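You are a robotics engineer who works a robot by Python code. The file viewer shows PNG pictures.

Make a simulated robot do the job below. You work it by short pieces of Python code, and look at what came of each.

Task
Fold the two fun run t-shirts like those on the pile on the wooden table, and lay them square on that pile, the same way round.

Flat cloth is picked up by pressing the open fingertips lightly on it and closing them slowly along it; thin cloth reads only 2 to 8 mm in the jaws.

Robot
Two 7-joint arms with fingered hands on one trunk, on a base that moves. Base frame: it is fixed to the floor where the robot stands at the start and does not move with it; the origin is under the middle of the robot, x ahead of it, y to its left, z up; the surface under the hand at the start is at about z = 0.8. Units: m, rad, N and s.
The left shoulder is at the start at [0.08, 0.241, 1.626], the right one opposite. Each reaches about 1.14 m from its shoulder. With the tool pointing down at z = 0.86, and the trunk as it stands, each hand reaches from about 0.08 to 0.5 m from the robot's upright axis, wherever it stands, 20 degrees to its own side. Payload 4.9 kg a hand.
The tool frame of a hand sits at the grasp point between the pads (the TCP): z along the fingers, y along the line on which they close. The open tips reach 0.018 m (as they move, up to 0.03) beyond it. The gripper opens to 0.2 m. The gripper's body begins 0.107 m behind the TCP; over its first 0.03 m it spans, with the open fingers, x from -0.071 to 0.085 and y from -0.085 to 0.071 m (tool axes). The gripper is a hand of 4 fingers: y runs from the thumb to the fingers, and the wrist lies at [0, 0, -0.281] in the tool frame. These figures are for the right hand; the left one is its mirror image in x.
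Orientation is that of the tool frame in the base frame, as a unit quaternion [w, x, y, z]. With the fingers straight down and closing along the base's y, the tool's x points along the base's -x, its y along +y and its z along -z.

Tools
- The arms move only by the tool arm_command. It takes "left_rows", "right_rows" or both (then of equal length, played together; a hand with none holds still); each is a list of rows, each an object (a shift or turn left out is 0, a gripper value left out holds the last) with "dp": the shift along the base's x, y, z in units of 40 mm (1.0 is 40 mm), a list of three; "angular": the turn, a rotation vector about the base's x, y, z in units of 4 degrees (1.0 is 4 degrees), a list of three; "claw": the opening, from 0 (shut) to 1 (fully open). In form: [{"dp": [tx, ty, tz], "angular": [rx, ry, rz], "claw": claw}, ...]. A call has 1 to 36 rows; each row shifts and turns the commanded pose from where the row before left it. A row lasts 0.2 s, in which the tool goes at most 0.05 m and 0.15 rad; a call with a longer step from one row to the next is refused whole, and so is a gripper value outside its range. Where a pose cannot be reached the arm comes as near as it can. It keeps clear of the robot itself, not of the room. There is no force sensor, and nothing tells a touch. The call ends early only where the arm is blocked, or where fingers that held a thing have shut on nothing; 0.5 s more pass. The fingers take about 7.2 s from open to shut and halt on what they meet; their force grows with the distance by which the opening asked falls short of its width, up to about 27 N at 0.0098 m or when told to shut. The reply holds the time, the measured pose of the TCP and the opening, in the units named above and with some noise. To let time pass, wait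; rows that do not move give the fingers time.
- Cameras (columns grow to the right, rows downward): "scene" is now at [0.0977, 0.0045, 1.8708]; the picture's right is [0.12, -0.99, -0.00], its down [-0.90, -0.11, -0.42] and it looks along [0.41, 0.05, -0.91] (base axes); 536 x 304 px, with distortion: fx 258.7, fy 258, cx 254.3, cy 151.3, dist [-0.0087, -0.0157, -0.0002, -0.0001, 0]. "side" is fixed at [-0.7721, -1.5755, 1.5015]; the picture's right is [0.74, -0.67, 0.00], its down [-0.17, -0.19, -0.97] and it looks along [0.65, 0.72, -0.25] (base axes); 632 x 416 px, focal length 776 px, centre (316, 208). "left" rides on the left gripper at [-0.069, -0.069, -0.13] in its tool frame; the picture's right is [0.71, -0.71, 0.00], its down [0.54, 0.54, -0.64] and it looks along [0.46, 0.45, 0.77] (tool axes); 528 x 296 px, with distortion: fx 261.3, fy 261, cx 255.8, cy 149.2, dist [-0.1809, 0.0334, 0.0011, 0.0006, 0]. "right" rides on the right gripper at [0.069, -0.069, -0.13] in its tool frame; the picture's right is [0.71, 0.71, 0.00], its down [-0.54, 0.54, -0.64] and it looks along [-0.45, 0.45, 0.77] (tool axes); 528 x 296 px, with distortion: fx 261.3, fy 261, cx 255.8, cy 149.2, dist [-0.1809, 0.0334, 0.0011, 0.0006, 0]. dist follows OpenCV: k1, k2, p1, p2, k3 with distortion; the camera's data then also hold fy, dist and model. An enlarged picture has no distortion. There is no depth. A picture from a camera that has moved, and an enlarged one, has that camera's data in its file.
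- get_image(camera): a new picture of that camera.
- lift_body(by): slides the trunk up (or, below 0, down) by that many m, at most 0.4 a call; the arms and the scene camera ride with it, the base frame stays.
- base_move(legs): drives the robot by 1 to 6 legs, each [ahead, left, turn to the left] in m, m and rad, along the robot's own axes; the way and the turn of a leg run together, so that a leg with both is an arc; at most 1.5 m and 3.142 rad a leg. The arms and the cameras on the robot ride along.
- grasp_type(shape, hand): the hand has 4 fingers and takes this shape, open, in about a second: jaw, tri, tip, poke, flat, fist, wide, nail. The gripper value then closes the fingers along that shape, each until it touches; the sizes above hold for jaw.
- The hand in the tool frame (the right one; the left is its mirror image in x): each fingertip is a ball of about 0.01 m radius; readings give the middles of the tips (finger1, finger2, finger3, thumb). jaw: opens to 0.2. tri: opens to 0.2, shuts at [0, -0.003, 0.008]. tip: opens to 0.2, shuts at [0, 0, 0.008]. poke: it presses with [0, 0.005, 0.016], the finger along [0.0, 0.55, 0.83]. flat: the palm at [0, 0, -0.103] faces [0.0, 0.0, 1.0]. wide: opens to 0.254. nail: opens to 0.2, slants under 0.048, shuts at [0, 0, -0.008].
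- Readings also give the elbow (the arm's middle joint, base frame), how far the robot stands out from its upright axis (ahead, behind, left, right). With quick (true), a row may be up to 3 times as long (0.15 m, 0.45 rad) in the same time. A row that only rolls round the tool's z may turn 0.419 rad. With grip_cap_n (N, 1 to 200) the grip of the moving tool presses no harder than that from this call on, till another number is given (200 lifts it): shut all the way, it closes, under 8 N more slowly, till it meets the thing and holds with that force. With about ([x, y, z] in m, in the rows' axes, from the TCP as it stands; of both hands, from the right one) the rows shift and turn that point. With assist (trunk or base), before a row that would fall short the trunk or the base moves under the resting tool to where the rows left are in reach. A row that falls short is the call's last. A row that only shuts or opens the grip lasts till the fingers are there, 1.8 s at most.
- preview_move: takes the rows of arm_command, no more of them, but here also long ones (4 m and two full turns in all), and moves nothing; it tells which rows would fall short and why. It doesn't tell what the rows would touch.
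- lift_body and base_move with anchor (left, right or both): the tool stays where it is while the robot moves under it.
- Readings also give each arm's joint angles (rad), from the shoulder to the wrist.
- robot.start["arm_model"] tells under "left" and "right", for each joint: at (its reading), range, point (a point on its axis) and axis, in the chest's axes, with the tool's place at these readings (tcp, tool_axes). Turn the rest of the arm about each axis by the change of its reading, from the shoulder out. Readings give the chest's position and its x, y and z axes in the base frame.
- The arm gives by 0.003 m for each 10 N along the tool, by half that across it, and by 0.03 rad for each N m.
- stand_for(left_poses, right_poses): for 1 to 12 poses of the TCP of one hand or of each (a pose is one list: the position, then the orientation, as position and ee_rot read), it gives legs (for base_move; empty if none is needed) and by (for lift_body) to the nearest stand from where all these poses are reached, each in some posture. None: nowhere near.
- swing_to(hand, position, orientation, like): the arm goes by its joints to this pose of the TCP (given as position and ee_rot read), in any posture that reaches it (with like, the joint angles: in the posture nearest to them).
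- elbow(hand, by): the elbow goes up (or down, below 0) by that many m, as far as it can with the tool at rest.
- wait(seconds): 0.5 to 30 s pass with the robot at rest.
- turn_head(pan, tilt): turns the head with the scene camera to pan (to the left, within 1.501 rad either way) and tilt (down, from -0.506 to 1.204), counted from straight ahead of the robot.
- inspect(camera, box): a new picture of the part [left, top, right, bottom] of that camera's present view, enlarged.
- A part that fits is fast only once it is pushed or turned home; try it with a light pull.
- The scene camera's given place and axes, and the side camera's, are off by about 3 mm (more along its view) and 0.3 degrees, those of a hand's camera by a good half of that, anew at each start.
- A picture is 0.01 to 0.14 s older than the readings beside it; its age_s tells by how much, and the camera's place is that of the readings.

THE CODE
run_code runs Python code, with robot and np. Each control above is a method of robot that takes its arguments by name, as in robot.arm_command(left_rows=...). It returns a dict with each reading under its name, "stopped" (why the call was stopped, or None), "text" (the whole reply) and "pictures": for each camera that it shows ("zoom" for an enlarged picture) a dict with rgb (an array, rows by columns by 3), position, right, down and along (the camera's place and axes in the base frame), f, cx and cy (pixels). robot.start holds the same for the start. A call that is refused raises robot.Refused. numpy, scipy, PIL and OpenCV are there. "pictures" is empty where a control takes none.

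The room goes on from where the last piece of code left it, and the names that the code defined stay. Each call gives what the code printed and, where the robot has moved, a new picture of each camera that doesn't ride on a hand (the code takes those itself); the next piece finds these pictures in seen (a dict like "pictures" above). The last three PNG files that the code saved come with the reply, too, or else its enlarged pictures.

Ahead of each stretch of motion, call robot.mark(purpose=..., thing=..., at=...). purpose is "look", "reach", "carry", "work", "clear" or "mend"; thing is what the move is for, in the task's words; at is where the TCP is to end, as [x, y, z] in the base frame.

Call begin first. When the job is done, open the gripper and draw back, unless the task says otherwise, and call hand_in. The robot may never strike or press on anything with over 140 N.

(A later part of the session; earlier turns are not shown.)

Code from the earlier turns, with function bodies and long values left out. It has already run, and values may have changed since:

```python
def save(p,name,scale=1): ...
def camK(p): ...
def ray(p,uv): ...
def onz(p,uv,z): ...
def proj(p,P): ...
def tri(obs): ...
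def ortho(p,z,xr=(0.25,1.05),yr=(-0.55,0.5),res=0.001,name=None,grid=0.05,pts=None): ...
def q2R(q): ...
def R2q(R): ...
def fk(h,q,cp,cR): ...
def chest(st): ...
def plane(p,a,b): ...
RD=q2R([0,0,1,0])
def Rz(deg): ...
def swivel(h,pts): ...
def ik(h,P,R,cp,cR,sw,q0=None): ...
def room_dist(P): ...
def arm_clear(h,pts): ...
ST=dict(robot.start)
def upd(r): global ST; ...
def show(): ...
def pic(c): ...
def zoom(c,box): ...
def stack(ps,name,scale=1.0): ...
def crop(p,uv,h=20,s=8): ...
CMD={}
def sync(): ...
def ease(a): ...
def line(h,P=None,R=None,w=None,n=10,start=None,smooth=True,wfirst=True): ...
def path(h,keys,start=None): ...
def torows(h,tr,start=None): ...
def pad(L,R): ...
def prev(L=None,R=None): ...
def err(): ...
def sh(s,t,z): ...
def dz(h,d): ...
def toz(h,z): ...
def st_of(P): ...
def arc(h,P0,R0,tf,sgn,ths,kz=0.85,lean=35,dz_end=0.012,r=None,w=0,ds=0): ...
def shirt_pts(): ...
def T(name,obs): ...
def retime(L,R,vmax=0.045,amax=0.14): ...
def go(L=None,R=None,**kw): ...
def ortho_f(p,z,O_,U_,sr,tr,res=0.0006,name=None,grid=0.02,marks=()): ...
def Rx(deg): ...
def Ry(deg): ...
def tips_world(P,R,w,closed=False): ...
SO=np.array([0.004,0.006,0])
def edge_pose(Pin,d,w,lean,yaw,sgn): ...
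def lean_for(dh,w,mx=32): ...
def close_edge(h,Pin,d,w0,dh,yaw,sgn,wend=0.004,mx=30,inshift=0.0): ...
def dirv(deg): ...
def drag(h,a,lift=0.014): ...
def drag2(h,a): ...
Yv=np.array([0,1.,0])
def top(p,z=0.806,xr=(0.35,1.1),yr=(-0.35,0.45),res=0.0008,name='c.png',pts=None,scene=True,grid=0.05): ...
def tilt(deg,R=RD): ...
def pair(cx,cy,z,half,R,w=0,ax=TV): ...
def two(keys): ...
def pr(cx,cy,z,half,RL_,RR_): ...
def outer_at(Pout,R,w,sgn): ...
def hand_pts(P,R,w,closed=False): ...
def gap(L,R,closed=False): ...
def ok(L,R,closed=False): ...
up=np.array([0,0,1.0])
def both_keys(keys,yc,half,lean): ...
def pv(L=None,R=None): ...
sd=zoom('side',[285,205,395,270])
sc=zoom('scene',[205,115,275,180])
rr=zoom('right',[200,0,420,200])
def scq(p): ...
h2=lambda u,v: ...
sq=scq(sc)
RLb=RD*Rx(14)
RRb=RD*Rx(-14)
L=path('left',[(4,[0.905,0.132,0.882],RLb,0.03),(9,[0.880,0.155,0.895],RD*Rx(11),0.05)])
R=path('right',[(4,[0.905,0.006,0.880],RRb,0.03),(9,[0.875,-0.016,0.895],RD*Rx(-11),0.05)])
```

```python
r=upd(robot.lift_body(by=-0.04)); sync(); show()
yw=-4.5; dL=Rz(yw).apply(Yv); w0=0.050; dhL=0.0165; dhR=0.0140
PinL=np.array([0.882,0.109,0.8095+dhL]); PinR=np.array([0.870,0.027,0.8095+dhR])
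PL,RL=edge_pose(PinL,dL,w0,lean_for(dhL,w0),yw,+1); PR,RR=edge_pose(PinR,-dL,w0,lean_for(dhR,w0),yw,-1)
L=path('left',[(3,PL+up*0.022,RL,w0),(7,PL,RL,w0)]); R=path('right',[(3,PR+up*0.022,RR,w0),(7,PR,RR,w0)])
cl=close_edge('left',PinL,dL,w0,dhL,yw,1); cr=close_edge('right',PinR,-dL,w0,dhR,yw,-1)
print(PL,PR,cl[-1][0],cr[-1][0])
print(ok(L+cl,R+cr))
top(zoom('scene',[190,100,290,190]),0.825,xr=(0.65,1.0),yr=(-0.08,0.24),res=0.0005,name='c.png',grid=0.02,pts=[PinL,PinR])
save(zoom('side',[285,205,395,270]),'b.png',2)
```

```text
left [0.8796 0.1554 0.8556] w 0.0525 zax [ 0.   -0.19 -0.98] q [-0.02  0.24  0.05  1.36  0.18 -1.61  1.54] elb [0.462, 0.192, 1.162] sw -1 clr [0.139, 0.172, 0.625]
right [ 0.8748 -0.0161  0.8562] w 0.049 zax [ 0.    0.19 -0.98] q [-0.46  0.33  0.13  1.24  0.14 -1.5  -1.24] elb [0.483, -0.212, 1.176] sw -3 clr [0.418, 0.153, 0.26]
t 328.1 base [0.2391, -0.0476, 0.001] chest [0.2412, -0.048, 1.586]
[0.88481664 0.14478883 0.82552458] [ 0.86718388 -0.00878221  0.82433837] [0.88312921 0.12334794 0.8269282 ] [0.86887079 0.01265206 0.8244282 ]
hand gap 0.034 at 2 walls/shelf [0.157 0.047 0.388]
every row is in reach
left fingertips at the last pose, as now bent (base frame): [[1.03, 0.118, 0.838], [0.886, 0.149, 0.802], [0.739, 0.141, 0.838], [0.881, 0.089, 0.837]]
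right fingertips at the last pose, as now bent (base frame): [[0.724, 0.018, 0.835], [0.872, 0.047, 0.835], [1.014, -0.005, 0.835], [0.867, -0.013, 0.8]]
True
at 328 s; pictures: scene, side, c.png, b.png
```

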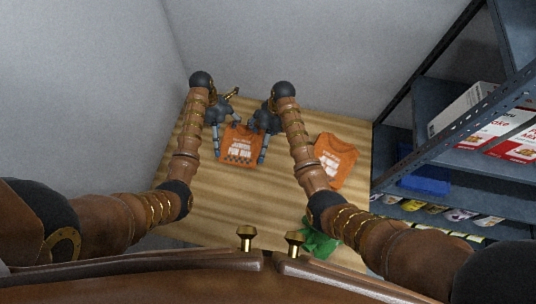

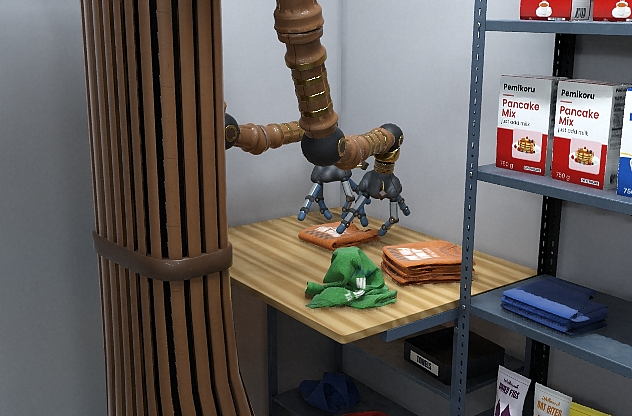

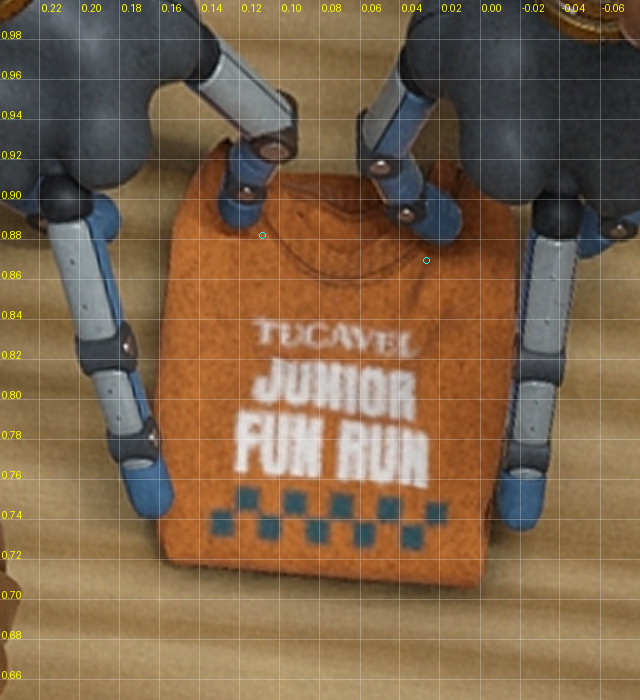

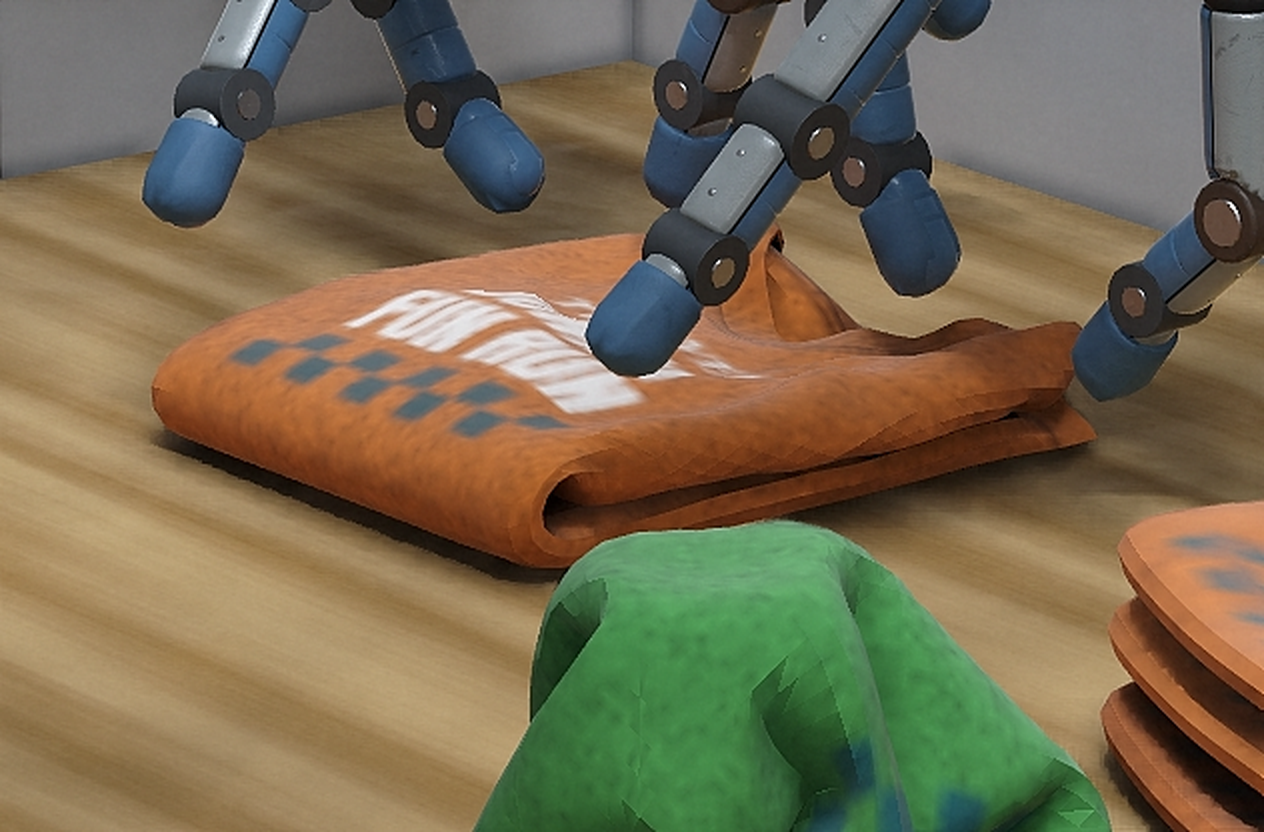

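```python
def pitch_rows(rows,Pin,yaw,p):
    Q=Rz(yaw)*Ry(p)*Rz(-yaw)
    return [[Pin+Q.apply(r[0]-Pin),Q*r[1],r[2]] for r in rows]
(PL,RL,_),=pitch_rows([[PL,RL,w0]],PinL,yw,4); (PR,RR,_),=pitch_rows([[PR,RR,w0]],PinR,yw,3)
cl=pitch_rows(cl,PinL,yw,4); cr=pitch_rows(cr,PinR,yw,3)
L=path('left',[(3,PL+up*0.020,RL,w0),(7,PL,RL,w0)]); R=path('right',[(3,PR+up*0.020,RR,w0),(7,PR,RR,w0)])
if ok(L+cl,R+cr):
    r=go(L+cl,R+cr); show(); print(ST['left_fingertips'],ST['right_fingertips'])
    stack([zoom('left',[130,20,400,200]),zoom('right',[128,20,398,200])],'a.png',1.6)
    save(zoom('side',[285,205,395,270]),'b.png',2)
    top(zoom('scene',[190,100,290,190]),0.825,xr=(0.65,1.0),yr=(-0.08,0.24),res=0.0005,name='c.png',grid=0.02)
```

```text
hand gap 0.034 at 2 walls/shelf [0.157 0.047 0.388]
every row is in reach
left fingertips at the last pose, as now bent (base frame): [[1.03, 0.118, 0.828], [0.884, 0.149, 0.802], [0.74, 0.141, 0.848], [0.882, 0.089, 0.837]]
right fingertips at the last pose, as now bent (base frame): [[0.725, 0.018, 0.843], [0.872, 0.047, 0.835], [1.014, -0.005, 0.827], [0.866, -0.013, 0.8]]
left [0.8843 0.1233 0.8267] w 0.0 zax [-0.1  -0.49 -0.86] q [ 0.02  0.36  0.14  1.04  0.44 -1.59  1.32] elb [0.512, 0.204, 1.183] sw -4 clr [0.086, 0.144, 0.637]
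right [0.8688 0.0125 0.8251] w 0.0 zax [-0.01  0.5  -0.87] q [-0.43  0.31  0.22  1.13  0.46 -1.34 -1.35] elb [0.478, -0.225, 1.172] sw -5 clr [0.476, 0.149, 0.238]
t 332.3 base [0.2391, -0.0476, 0.001] chest [0.2416, -0.0481, 1.586]
[[-0.1301, 0.0, -0.0025], [0.0008, 0.011, 0.01], [0.1294, 0.0001, -0.0015], [-0.0001, -0.0101, 0.0097]] [[0.1264, -0.0003, 0.002], [-0.0003, 0.0122, 0.0112], [-0.1289, -0.0007, 0.0], [-0.0001, -0.0084, 0.0089]]
at 334 s; pictures: scene, side, a.png, b.png, c.png
```

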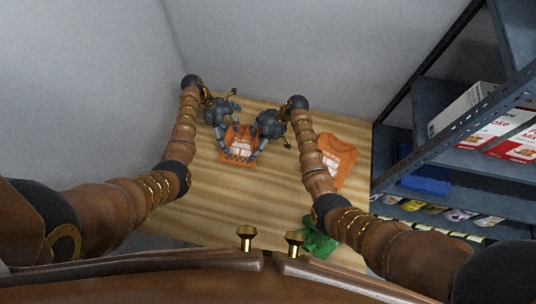

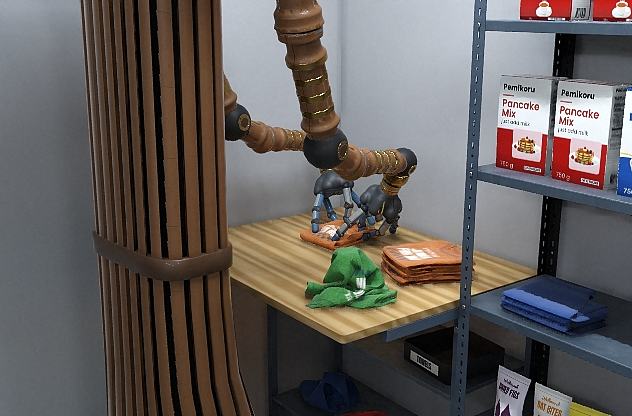

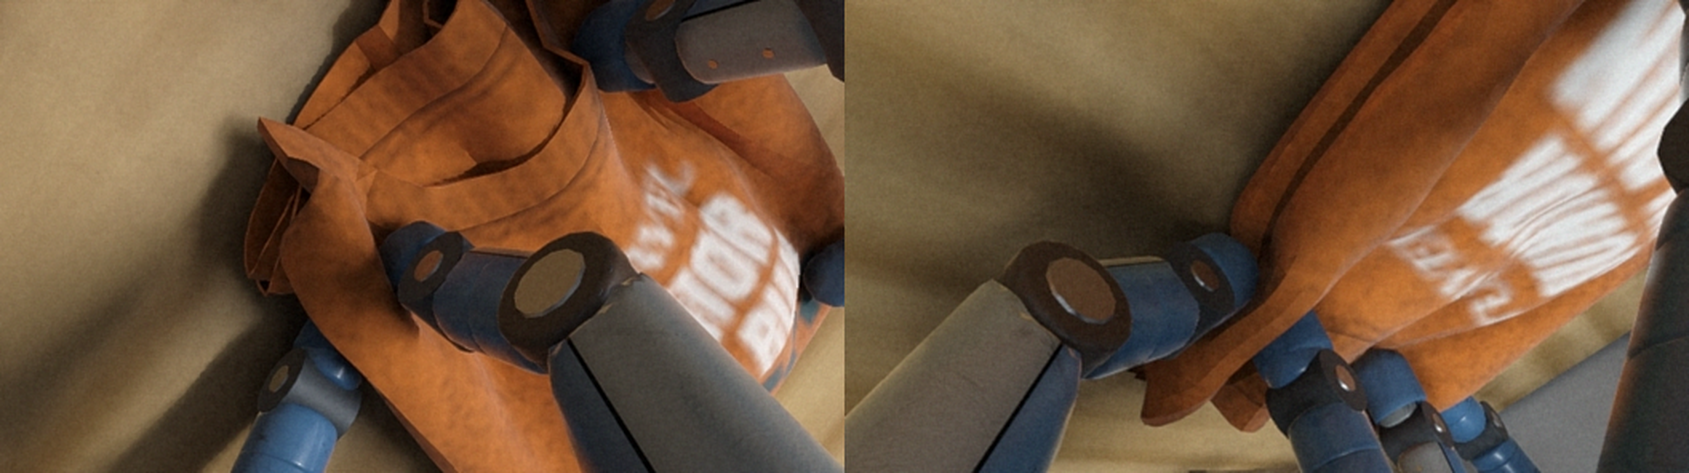

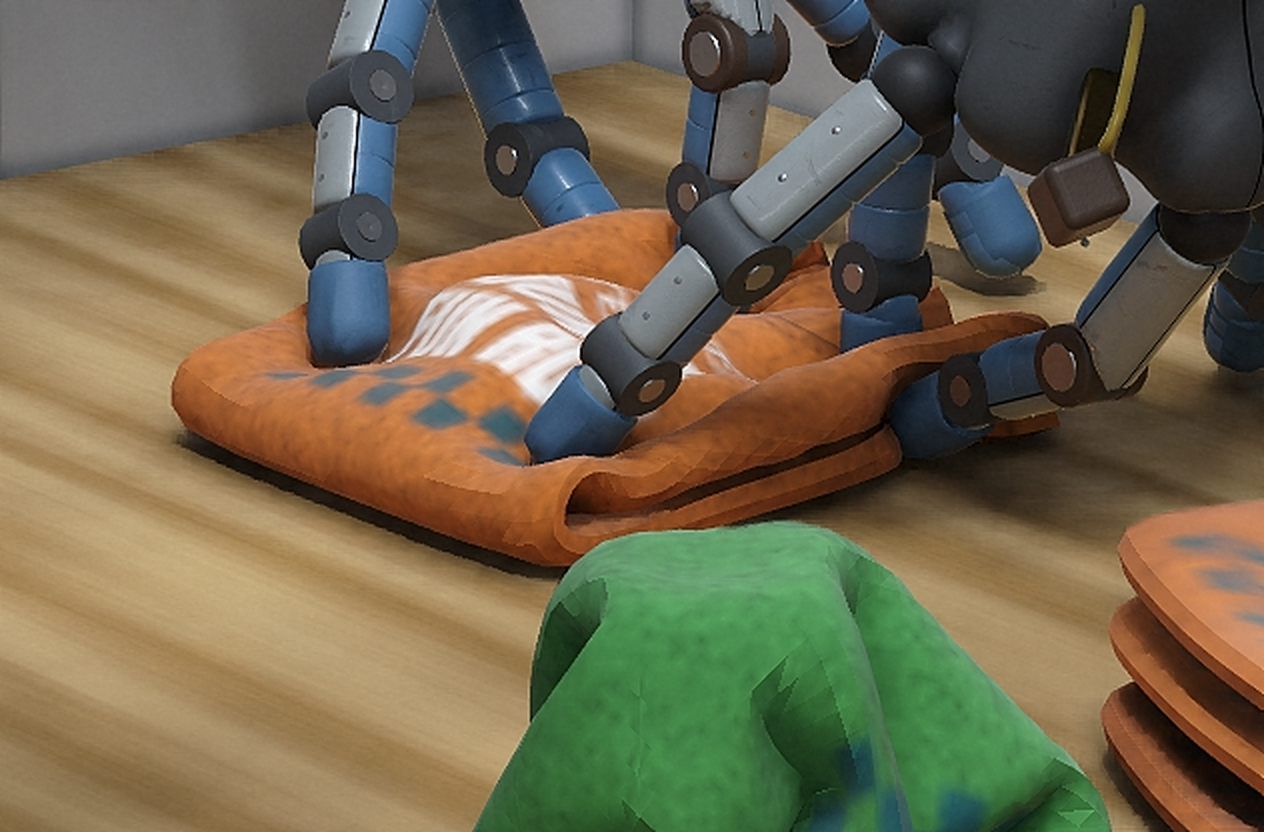

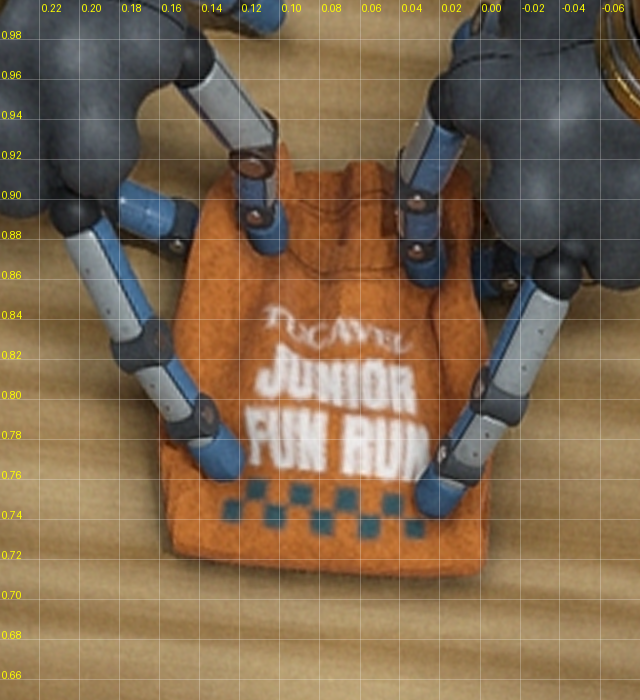

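```python
robot.mark(purpose='carry',thing='folded orange t-shirt',at=[0.863,-0.282,0.89])
L=line('left',CMD['left'][0]+[-0.006,0.003,0.045],n=7); R=line('right',CMD['right'][0]+[-0.006,-0.003,0.045],n=7)
if ok(L,R,True):
    r=go(L,R)
    stack([zoom('left',[130,20,400,200]),zoom('right',[128,20,398,200])],'a.png',1.6)
    save(zoom('side',[285,205,395,270]),'b.png',2)
    top(zoom('scene',[190,100,290,190]),0.825,xr=(0.65,1.0),yr=(-0.08,0.24),res=0.0005,name='c.png',grid=0.02)
```

```text
hand gap 0.060 at 0 walls/shelf [0.158 0.081 0.385]
every row is in reach
left fingertips at the last pose, as now bent (base frame): [[0.992, 0.114, 0.858], [0.877, 0.131, 0.858], [0.762, 0.132, 0.875], [0.876, 0.112, 0.868]]
right fingertips at the last pose, as now bent (base frame): [[0.747, 0.022, 0.871], [0.864, 0.026, 0.866], [0.977, 0.004, 0.858], [0.862, 0.007, 0.858]]
at 338 s; pictures: scene, side, a.png, b.png, c.png
```

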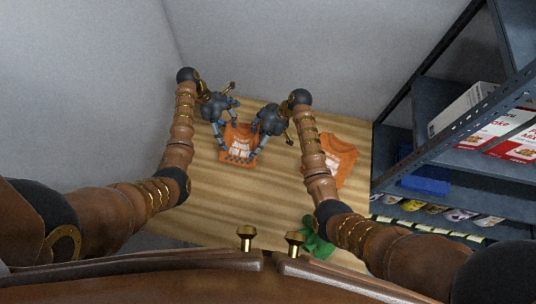

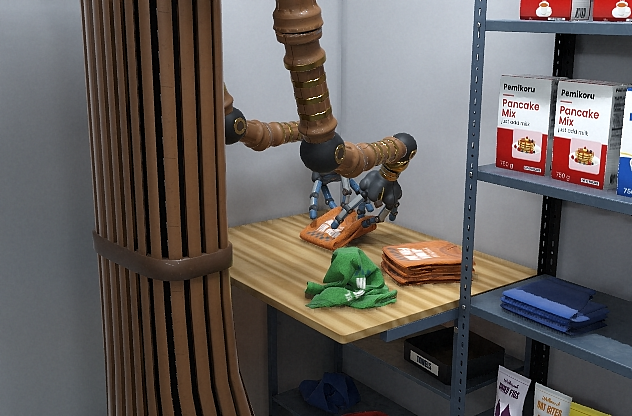

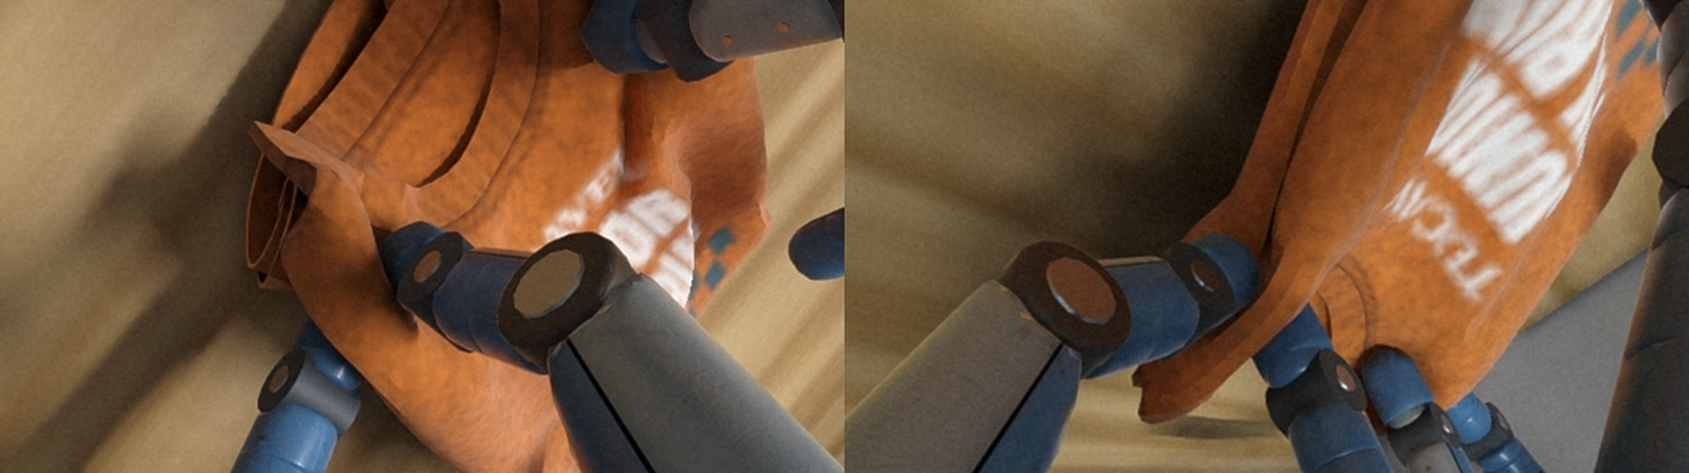

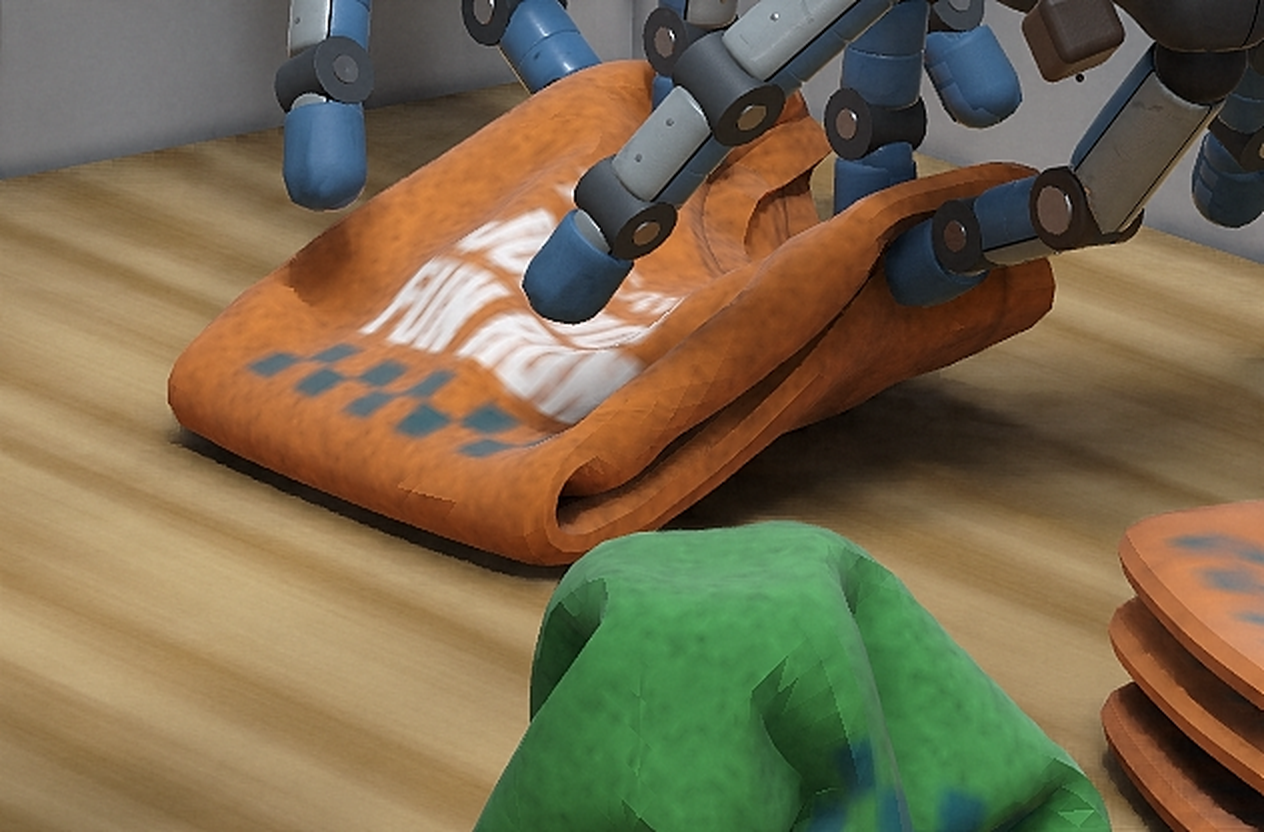

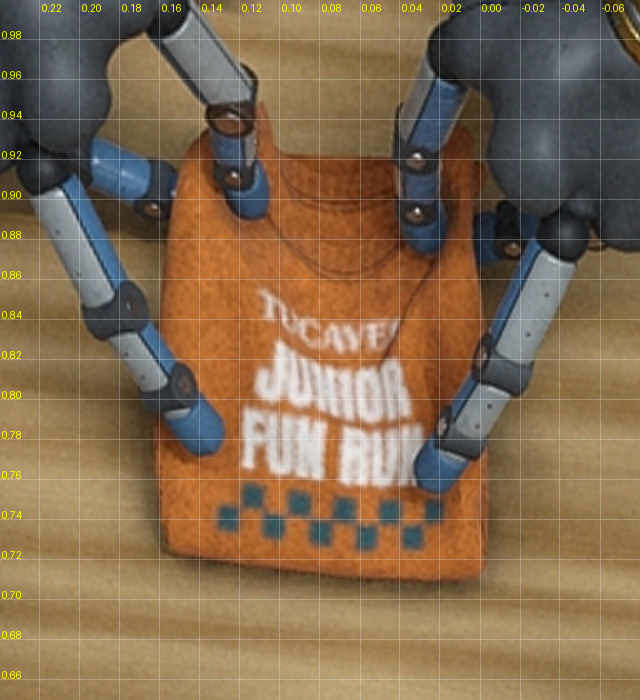

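```python
def duo(M,psi,lL,lR,p=4,hs=0.059,st=0.003,w=0):
    Q=Rz(psi); M=np.array(M,float)
    return (M+Q.apply([st,hs,0]),Q*Ry(p)*RD*Rx(lL),w),(M+Q.apply([-st,-hs,0]),Q*Ry(p)*RD*Rx(-lR),w)
def duo_path(keys):
    return path('left',[(n,)+d[0] for n,d in keys]),path('right',[(n,)+d[1] for n,d in keys])
U26=dirv(-26); U26=np.array([U26[0],U26[1],0.0]); V26=np.array([-U26[1],U26[0],0])
Np=np.array([0.6935,-0.26,0])
L,R=duo_path([(6,duo([0.815,0.06,0.99],-6,28,28,0)),(12,duo([0.765,-0.03,1.062],-12,26,22,-4)),(24,duo(Np+0.035*U26+[0,0,1.055],-26,28,14,-4))])
if ok(L,R,True):
    r=go(L,R); show()
    stack([pic('left'),pic('right')],'a.png',1.6)
    save(zoom('side',[320,150,490,300]),'b.png',2)
    top(zoom('scene',[270,100,400,230]),0.857,xr=(0.55,1.0),yr=(-0.52,-0.08),res=0.0005,name='c.png',grid=0.02)
```

```text
hand gap 0.049 at 23 walls/shelf [0.159 0.089 0.07 ]
every row is in reach
left fingertips at the last pose, as now bent (base frame): [[0.857, -0.278, 1.058], [0.757, -0.22, 1.041], [0.649, -0.176, 1.042], [0.748, -0.236, 1.051]]
right fingertips at the last pose, as now bent (base frame): [[0.594, -0.275, 1.041], [0.703, -0.314, 1.047], [0.8, -0.376, 1.057], [0.695, -0.332, 1.044]]
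left [ 0.7538 -0.2239  1.0551] w 0.0 zax [-0.15 -0.45 -0.88] q [-0.16  0.32 -0.48  1.72  0.63 -1.78  1.93] elb [0.483, 0.146, 1.172] sw 9 clr [0.182, 0.229, 0.34]
right [ 0.6962 -0.3272  1.055 ] w 0.0 zax [ 0.16  0.19 -0.97] q [-0.26 -0.17  0.48  2.3   0.33 -2.   -1.16] elb [0.282, -0.319, 1.139] sw 6 clr [0.662, 0.349, 0.053]
t 346.1 base [0.2391, -0.0476, 0.001] chest [0.2399, -0.0507, 1.5858]
at 348 s; pictures: scene, side, a.png, b.png, c.png
```

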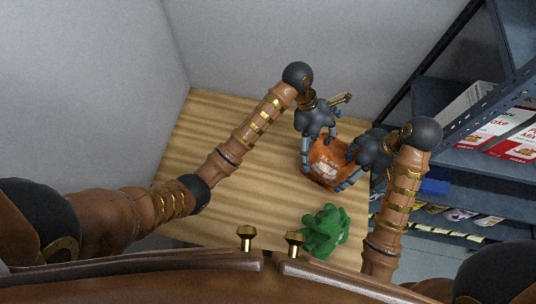

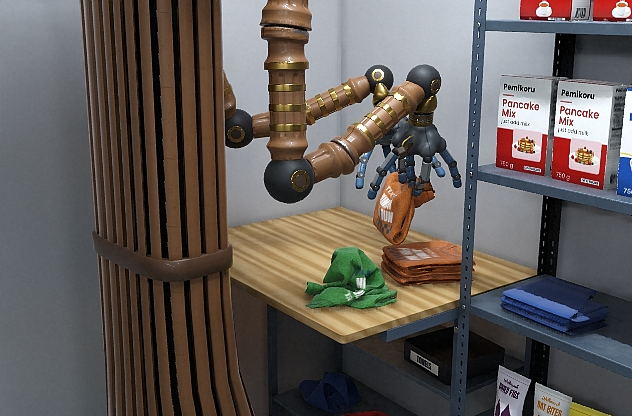

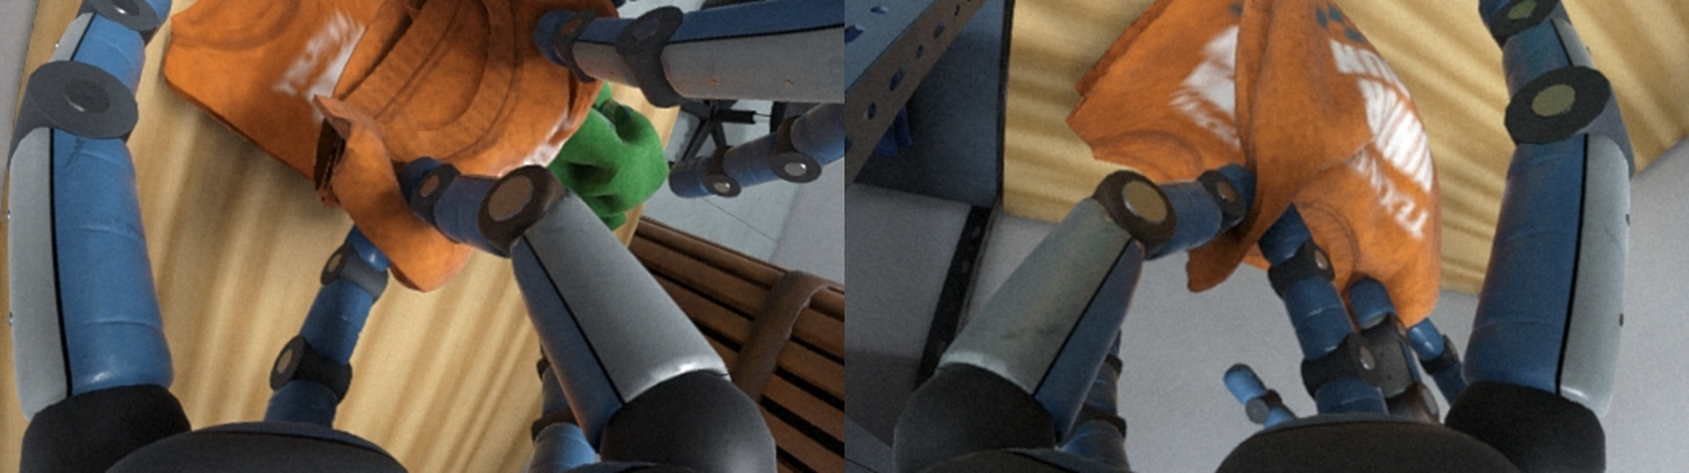

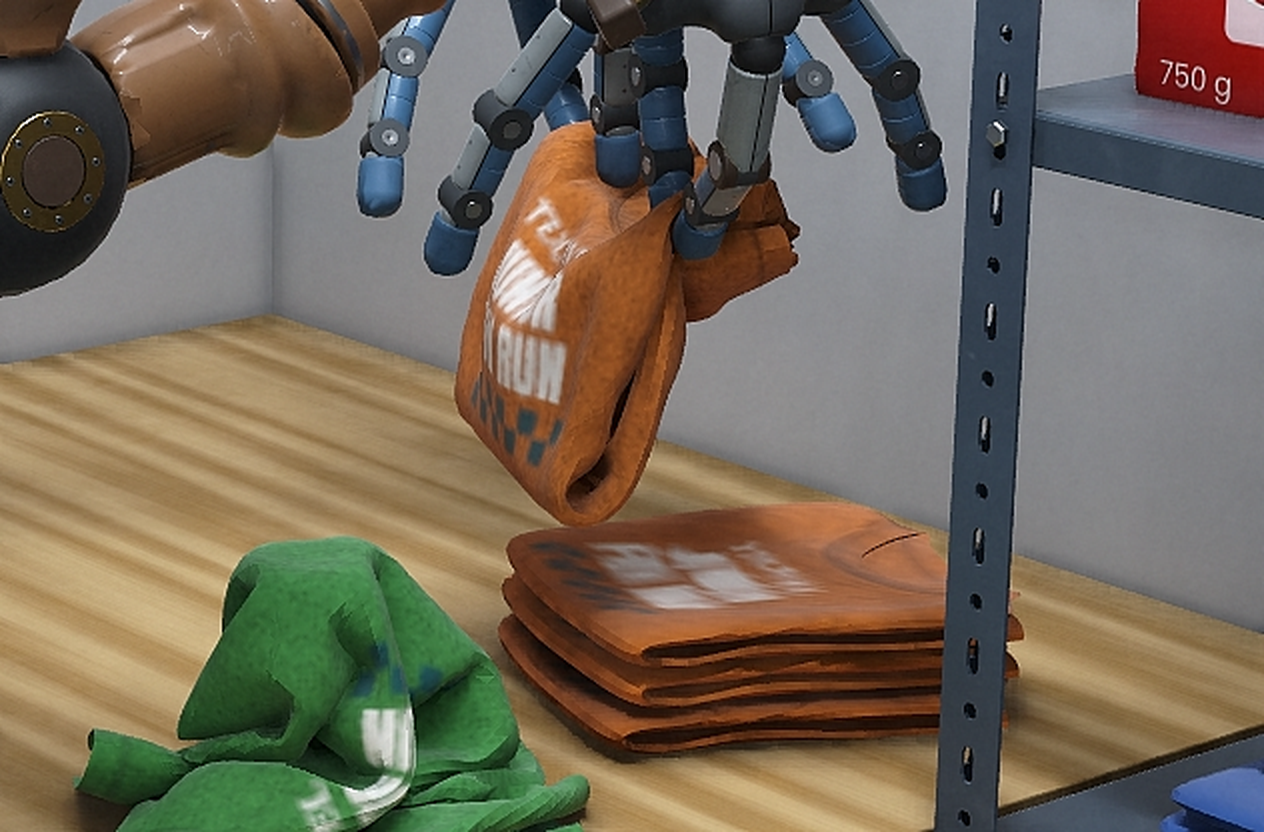

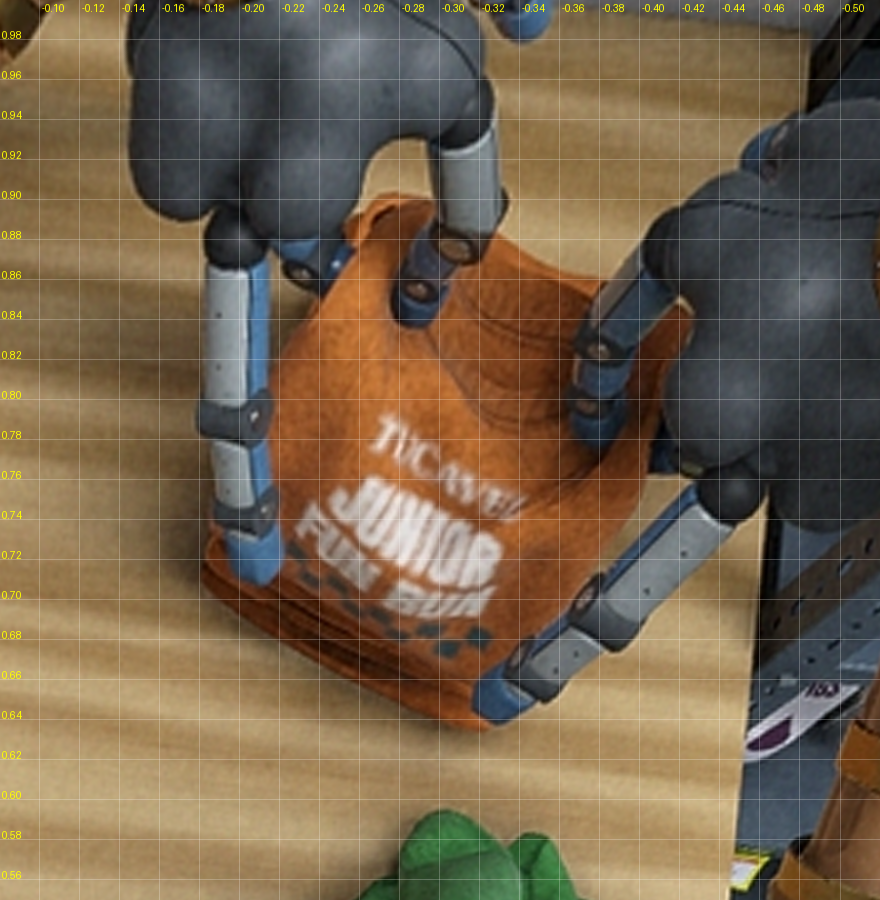

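```python
pl=zoom('left',[60,0,330,150]); pr_=zoom('right',[100,0,370,150]); sd=zoom('side',[370,215,480,290])
top(pl,0.855,xr=(0.68,0.96),yr=(-0.44,-0.14),res=0.0004,name='a.png',scene=False,grid=0.02,pts=[[0.905,-0.265,0.855],[0.732,-0.185,0.855]])
top(pr_,0.855,xr=(0.62,0.96),yr=(-0.46,-0.2),res=0.0004,name='c.png',scene=False,grid=0.02,pts=[[0.823,-0.42,0.855],[0.655,-0.335,0.855]])
save(sd,'b.png',2)
for P in [[0.732,-0.185,0.85],[0.655,-0.335,0.85]]: print(np.array(proj(sd,np.array(P)))*2)
```

```text
[[163.71138849 398.00711545]]
[[411.43475838 613.80643832]]
at 349 s; pictures: a.png, c.png, b.png
```

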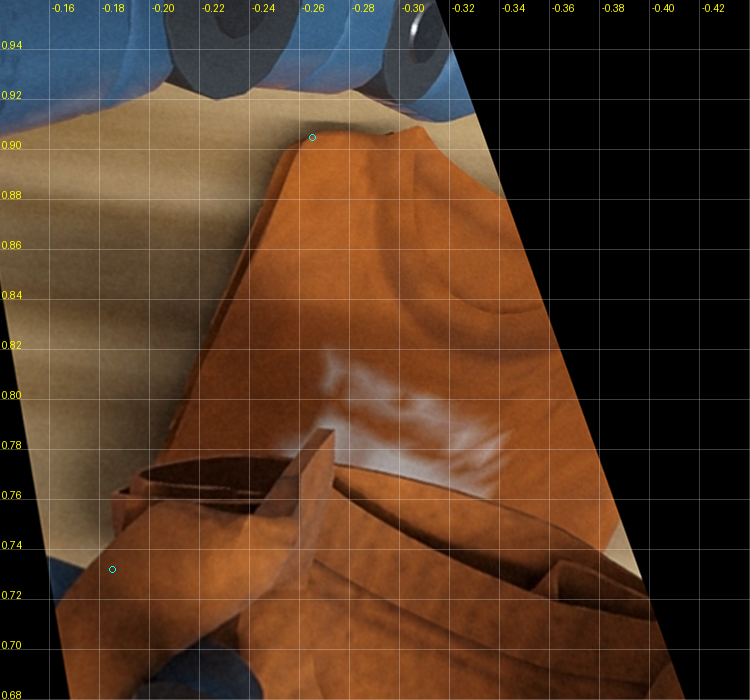

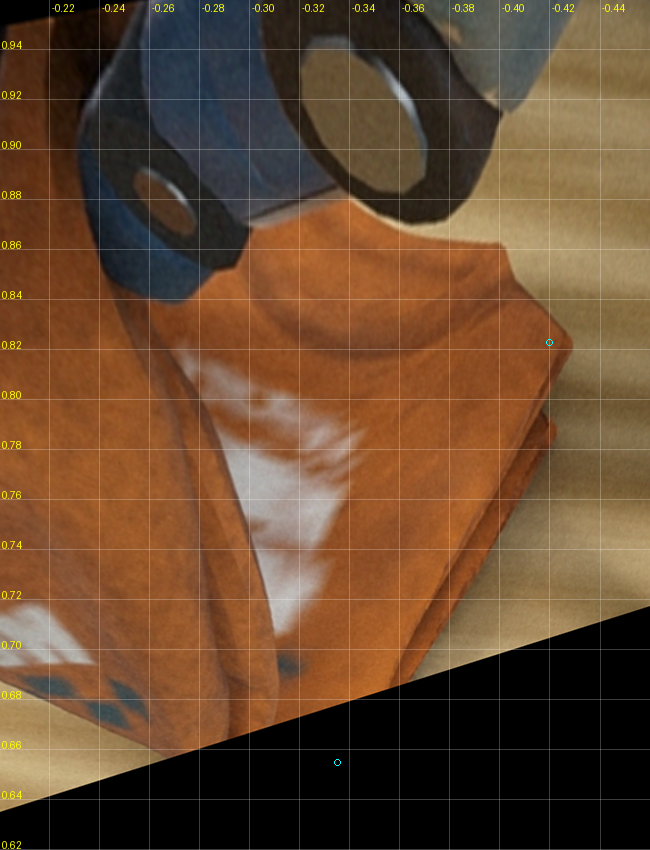

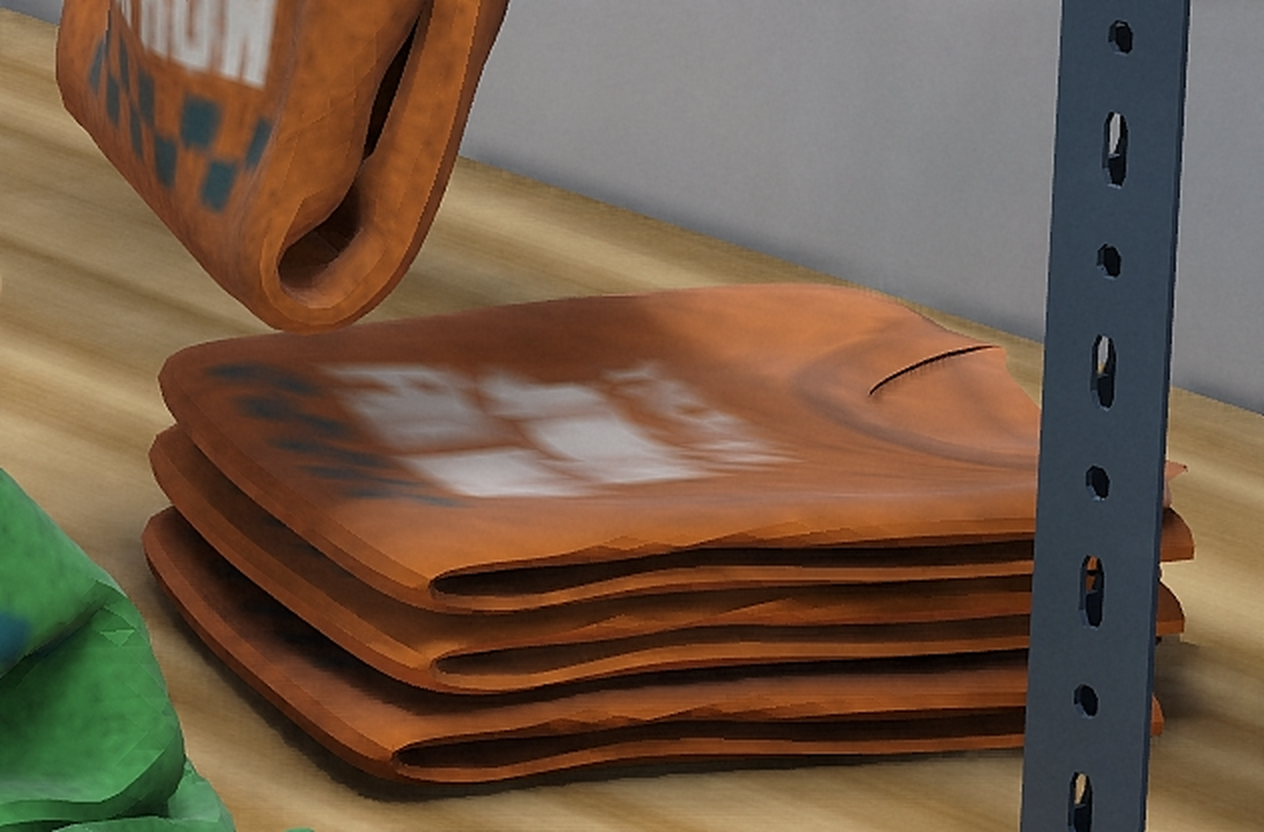

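```python
def uv(u,v,z): return u*U26+v*V26+np.array([0,0,z])
def wrist_clear(rows): 
    W=np.array([r[0]-0.281*r[1].apply([0,0,1]) for r in rows]); return [round(float(d.min()-0.05),3) for d in room_dist(W)]
vv=0.0705
L,R=duo_path([(6,duo(uv(0.802,vv,1.003),-26,30,11,-2)),(12,duo(uv(0.855,vv,0.968),-26,30,7,0)),(17,duo(uv(0.886,vv,0.922),-26,30,5,3))])
print(wrist_clear(L),wrist_clear(R))
if ok(L,R,True) and min(wrist_clear(R))>0.015:
    r=go(L,R); show()
    stack([pic('left'),pic('right')],'a.png',1.6)
    save(zoom('side',[370,205,480,290]),'b.png',2)
    top(zoom('scene',[270,100,400,230]),0.875,xr=(0.55,1.0),yr=(-0.52,-0.08),res=0.0005,name='c.png',grid=0.02)
```

```text
[0.454, 0.086, 0.296] [0.748, 0.191, 0.033]
hand gap 0.040 at 16 walls/shelf [0.525 0.082 0.035]
every row is in reach
left fingertips at the last pose, as now bent (base frame): [[0.959, -0.327, 0.911], [0.856, -0.269, 0.908], [0.751, -0.225, 0.923], [0.85, -0.286, 0.918]]
right fingertips at the last pose, as now bent (base frame): [[0.695, -0.325, 0.922], [0.803, -0.365, 0.912], [0.902, -0.427, 0.909], [0.795, -0.383, 0.912]]
left [ 0.8565 -0.274   0.9216] w 0.0 zax [-0.26 -0.42 -0.87] q [-0.31  0.65 -0.46  0.86  0.79 -1.42  1.71] elb [0.595, 0.084, 1.252] sw 18 clr [0.182, 0.091, 0.295]
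right [ 0.7986 -0.3768  0.922 ] w 0.0 zax [-0.01  0.11 -0.99] q [-0.23  0.11  0.52  1.72  0.05 -1.85 -1.37] elb [0.403, -0.29, 1.145] sw -4 clr [0.662, 0.196, 0.033]
t 353.0 base [0.2391, -0.0476, 0.001] chest [0.242, -0.0513, 1.5855]
at 353 s; pictures: scene, side, a.png, b.png, c.png
```

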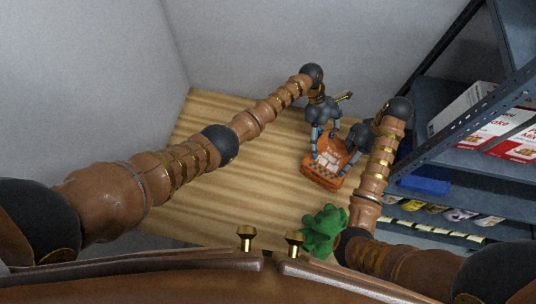

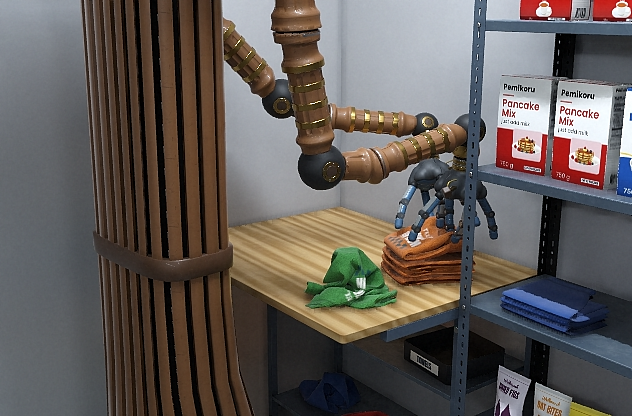

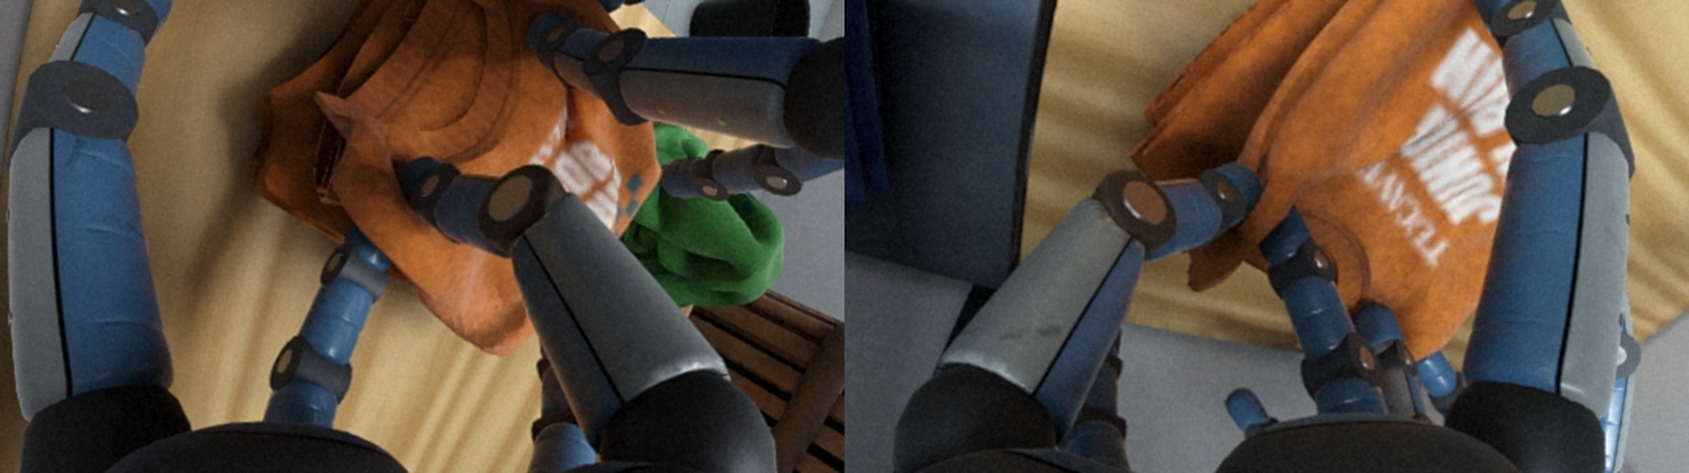

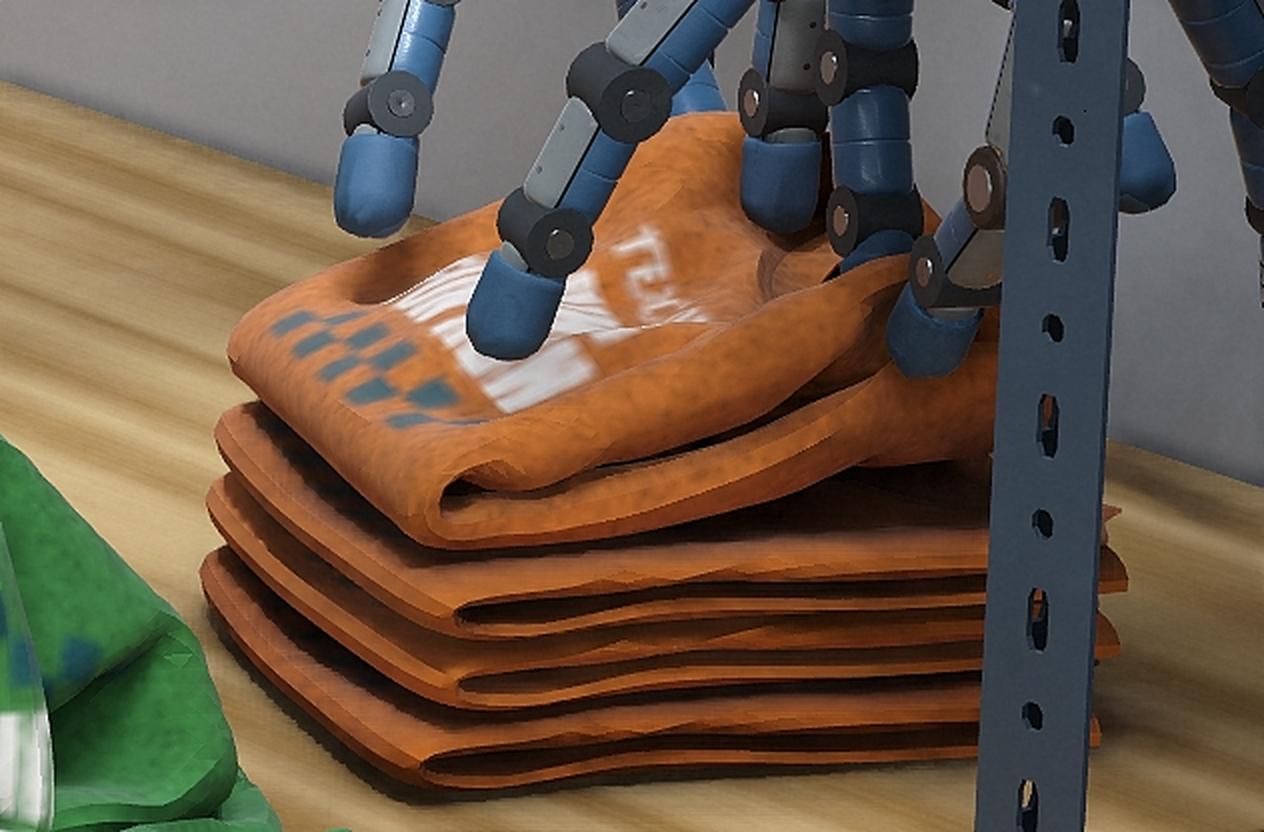

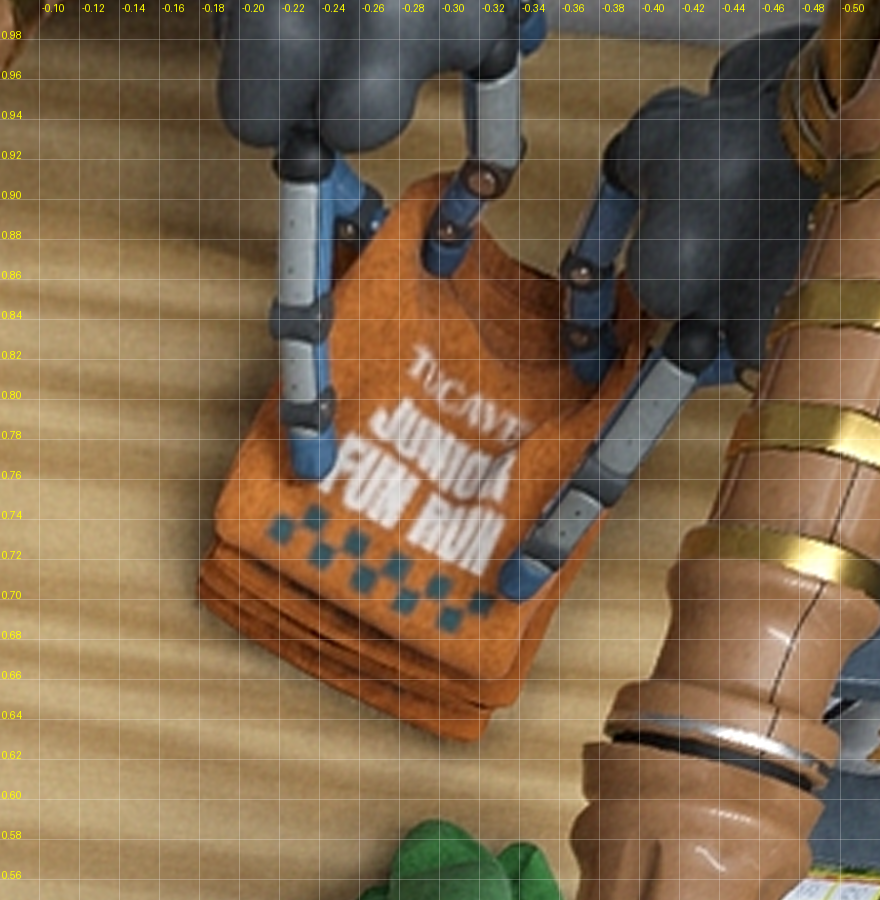

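```python
L,R=duo_path([(6,duo(uv(0.894,vv,0.890),-26,28,5,6))])
d1=duo(uv(0.894,vv,0.890),-26,22,4,6,hs=0.076,w=0.04); d0=duo(uv(0.894,vv,0.890),-26,28,5,6)
L+=line('left',*d1[0],n=5,start=d0[0],smooth=False); R+=line('right',*d1[1],n=5,start=d0[1],smooth=False)
d2=duo(uv(0.880,vv+0.004,0.945),-26,20,3,3,hs=0.078,w=0.04)
L2=line('left',*d2[0],n=6,start=d1[0]); R2=line('right',*d2[1],n=6,start=d1[1])
print(wrist_clear(L+L2),wrist_clear(R+R2))
if ok(L+L2,R+R2) and min(wrist_clear(R+R2))>0.012:
    r=go(L,R)
    robot.mark(purpose='clear',thing='folded orange t-shirt',at=d2[0][0].tolist())
    r=go(L2,R2); show()
    stack([pic('left'),pic('right')],'a.png',1.6)
    save(zoom('side',[370,205,480,290]),'b.png',2)
    top(zoom('scene',[270,100,400,230]),0.875,xr=(0.55,1.0),yr=(-0.52,-0.08),res=0.0005,name='c.png',grid=0.02)
```

```text
[0.499, 0.07, 0.271] [0.761, 0.17, 0.014]
hand gap 0.019 at 6 walls/shelf [0.555 0.035 0.016]
every row is in reach
left fingertips at the last pose, as now bent (base frame): [[0.964, -0.303, 0.933], [0.862, -0.243, 0.932], [0.756, -0.201, 0.946], [0.855, -0.261, 0.939]]
right fingertips at the last pose, as now bent (base frame): [[0.682, -0.336, 0.945], [0.79, -0.377, 0.934], [0.889, -0.438, 0.932], [0.782, -0.395, 0.935]]
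left [ 0.8601 -0.2497  0.9449] w 0.04 zax [-0.2  -0.28 -0.94] q [-0.28  0.63 -0.52  1.02  0.65 -1.54  1.84] elb [0.59, 0.093, 1.245] sw 19 clr [0.182, 0.104, 0.279]
right [ 0.7864 -0.3871  0.9444] w 0.041 zax [-0.03  0.07 -1.  ] q [-0.21  0.1   0.5   1.78  0.02 -1.92 -1.38] elb [0.399, -0.292, 1.144] sw -3 clr [0.662, 0.204, 0.031]
t 358.2 base [0.2391, -0.0476, 0.001] chest [0.2416, -0.0511, 1.5855]
at 358 s; pictures: scene, side, a.png, b.png, c.png
```

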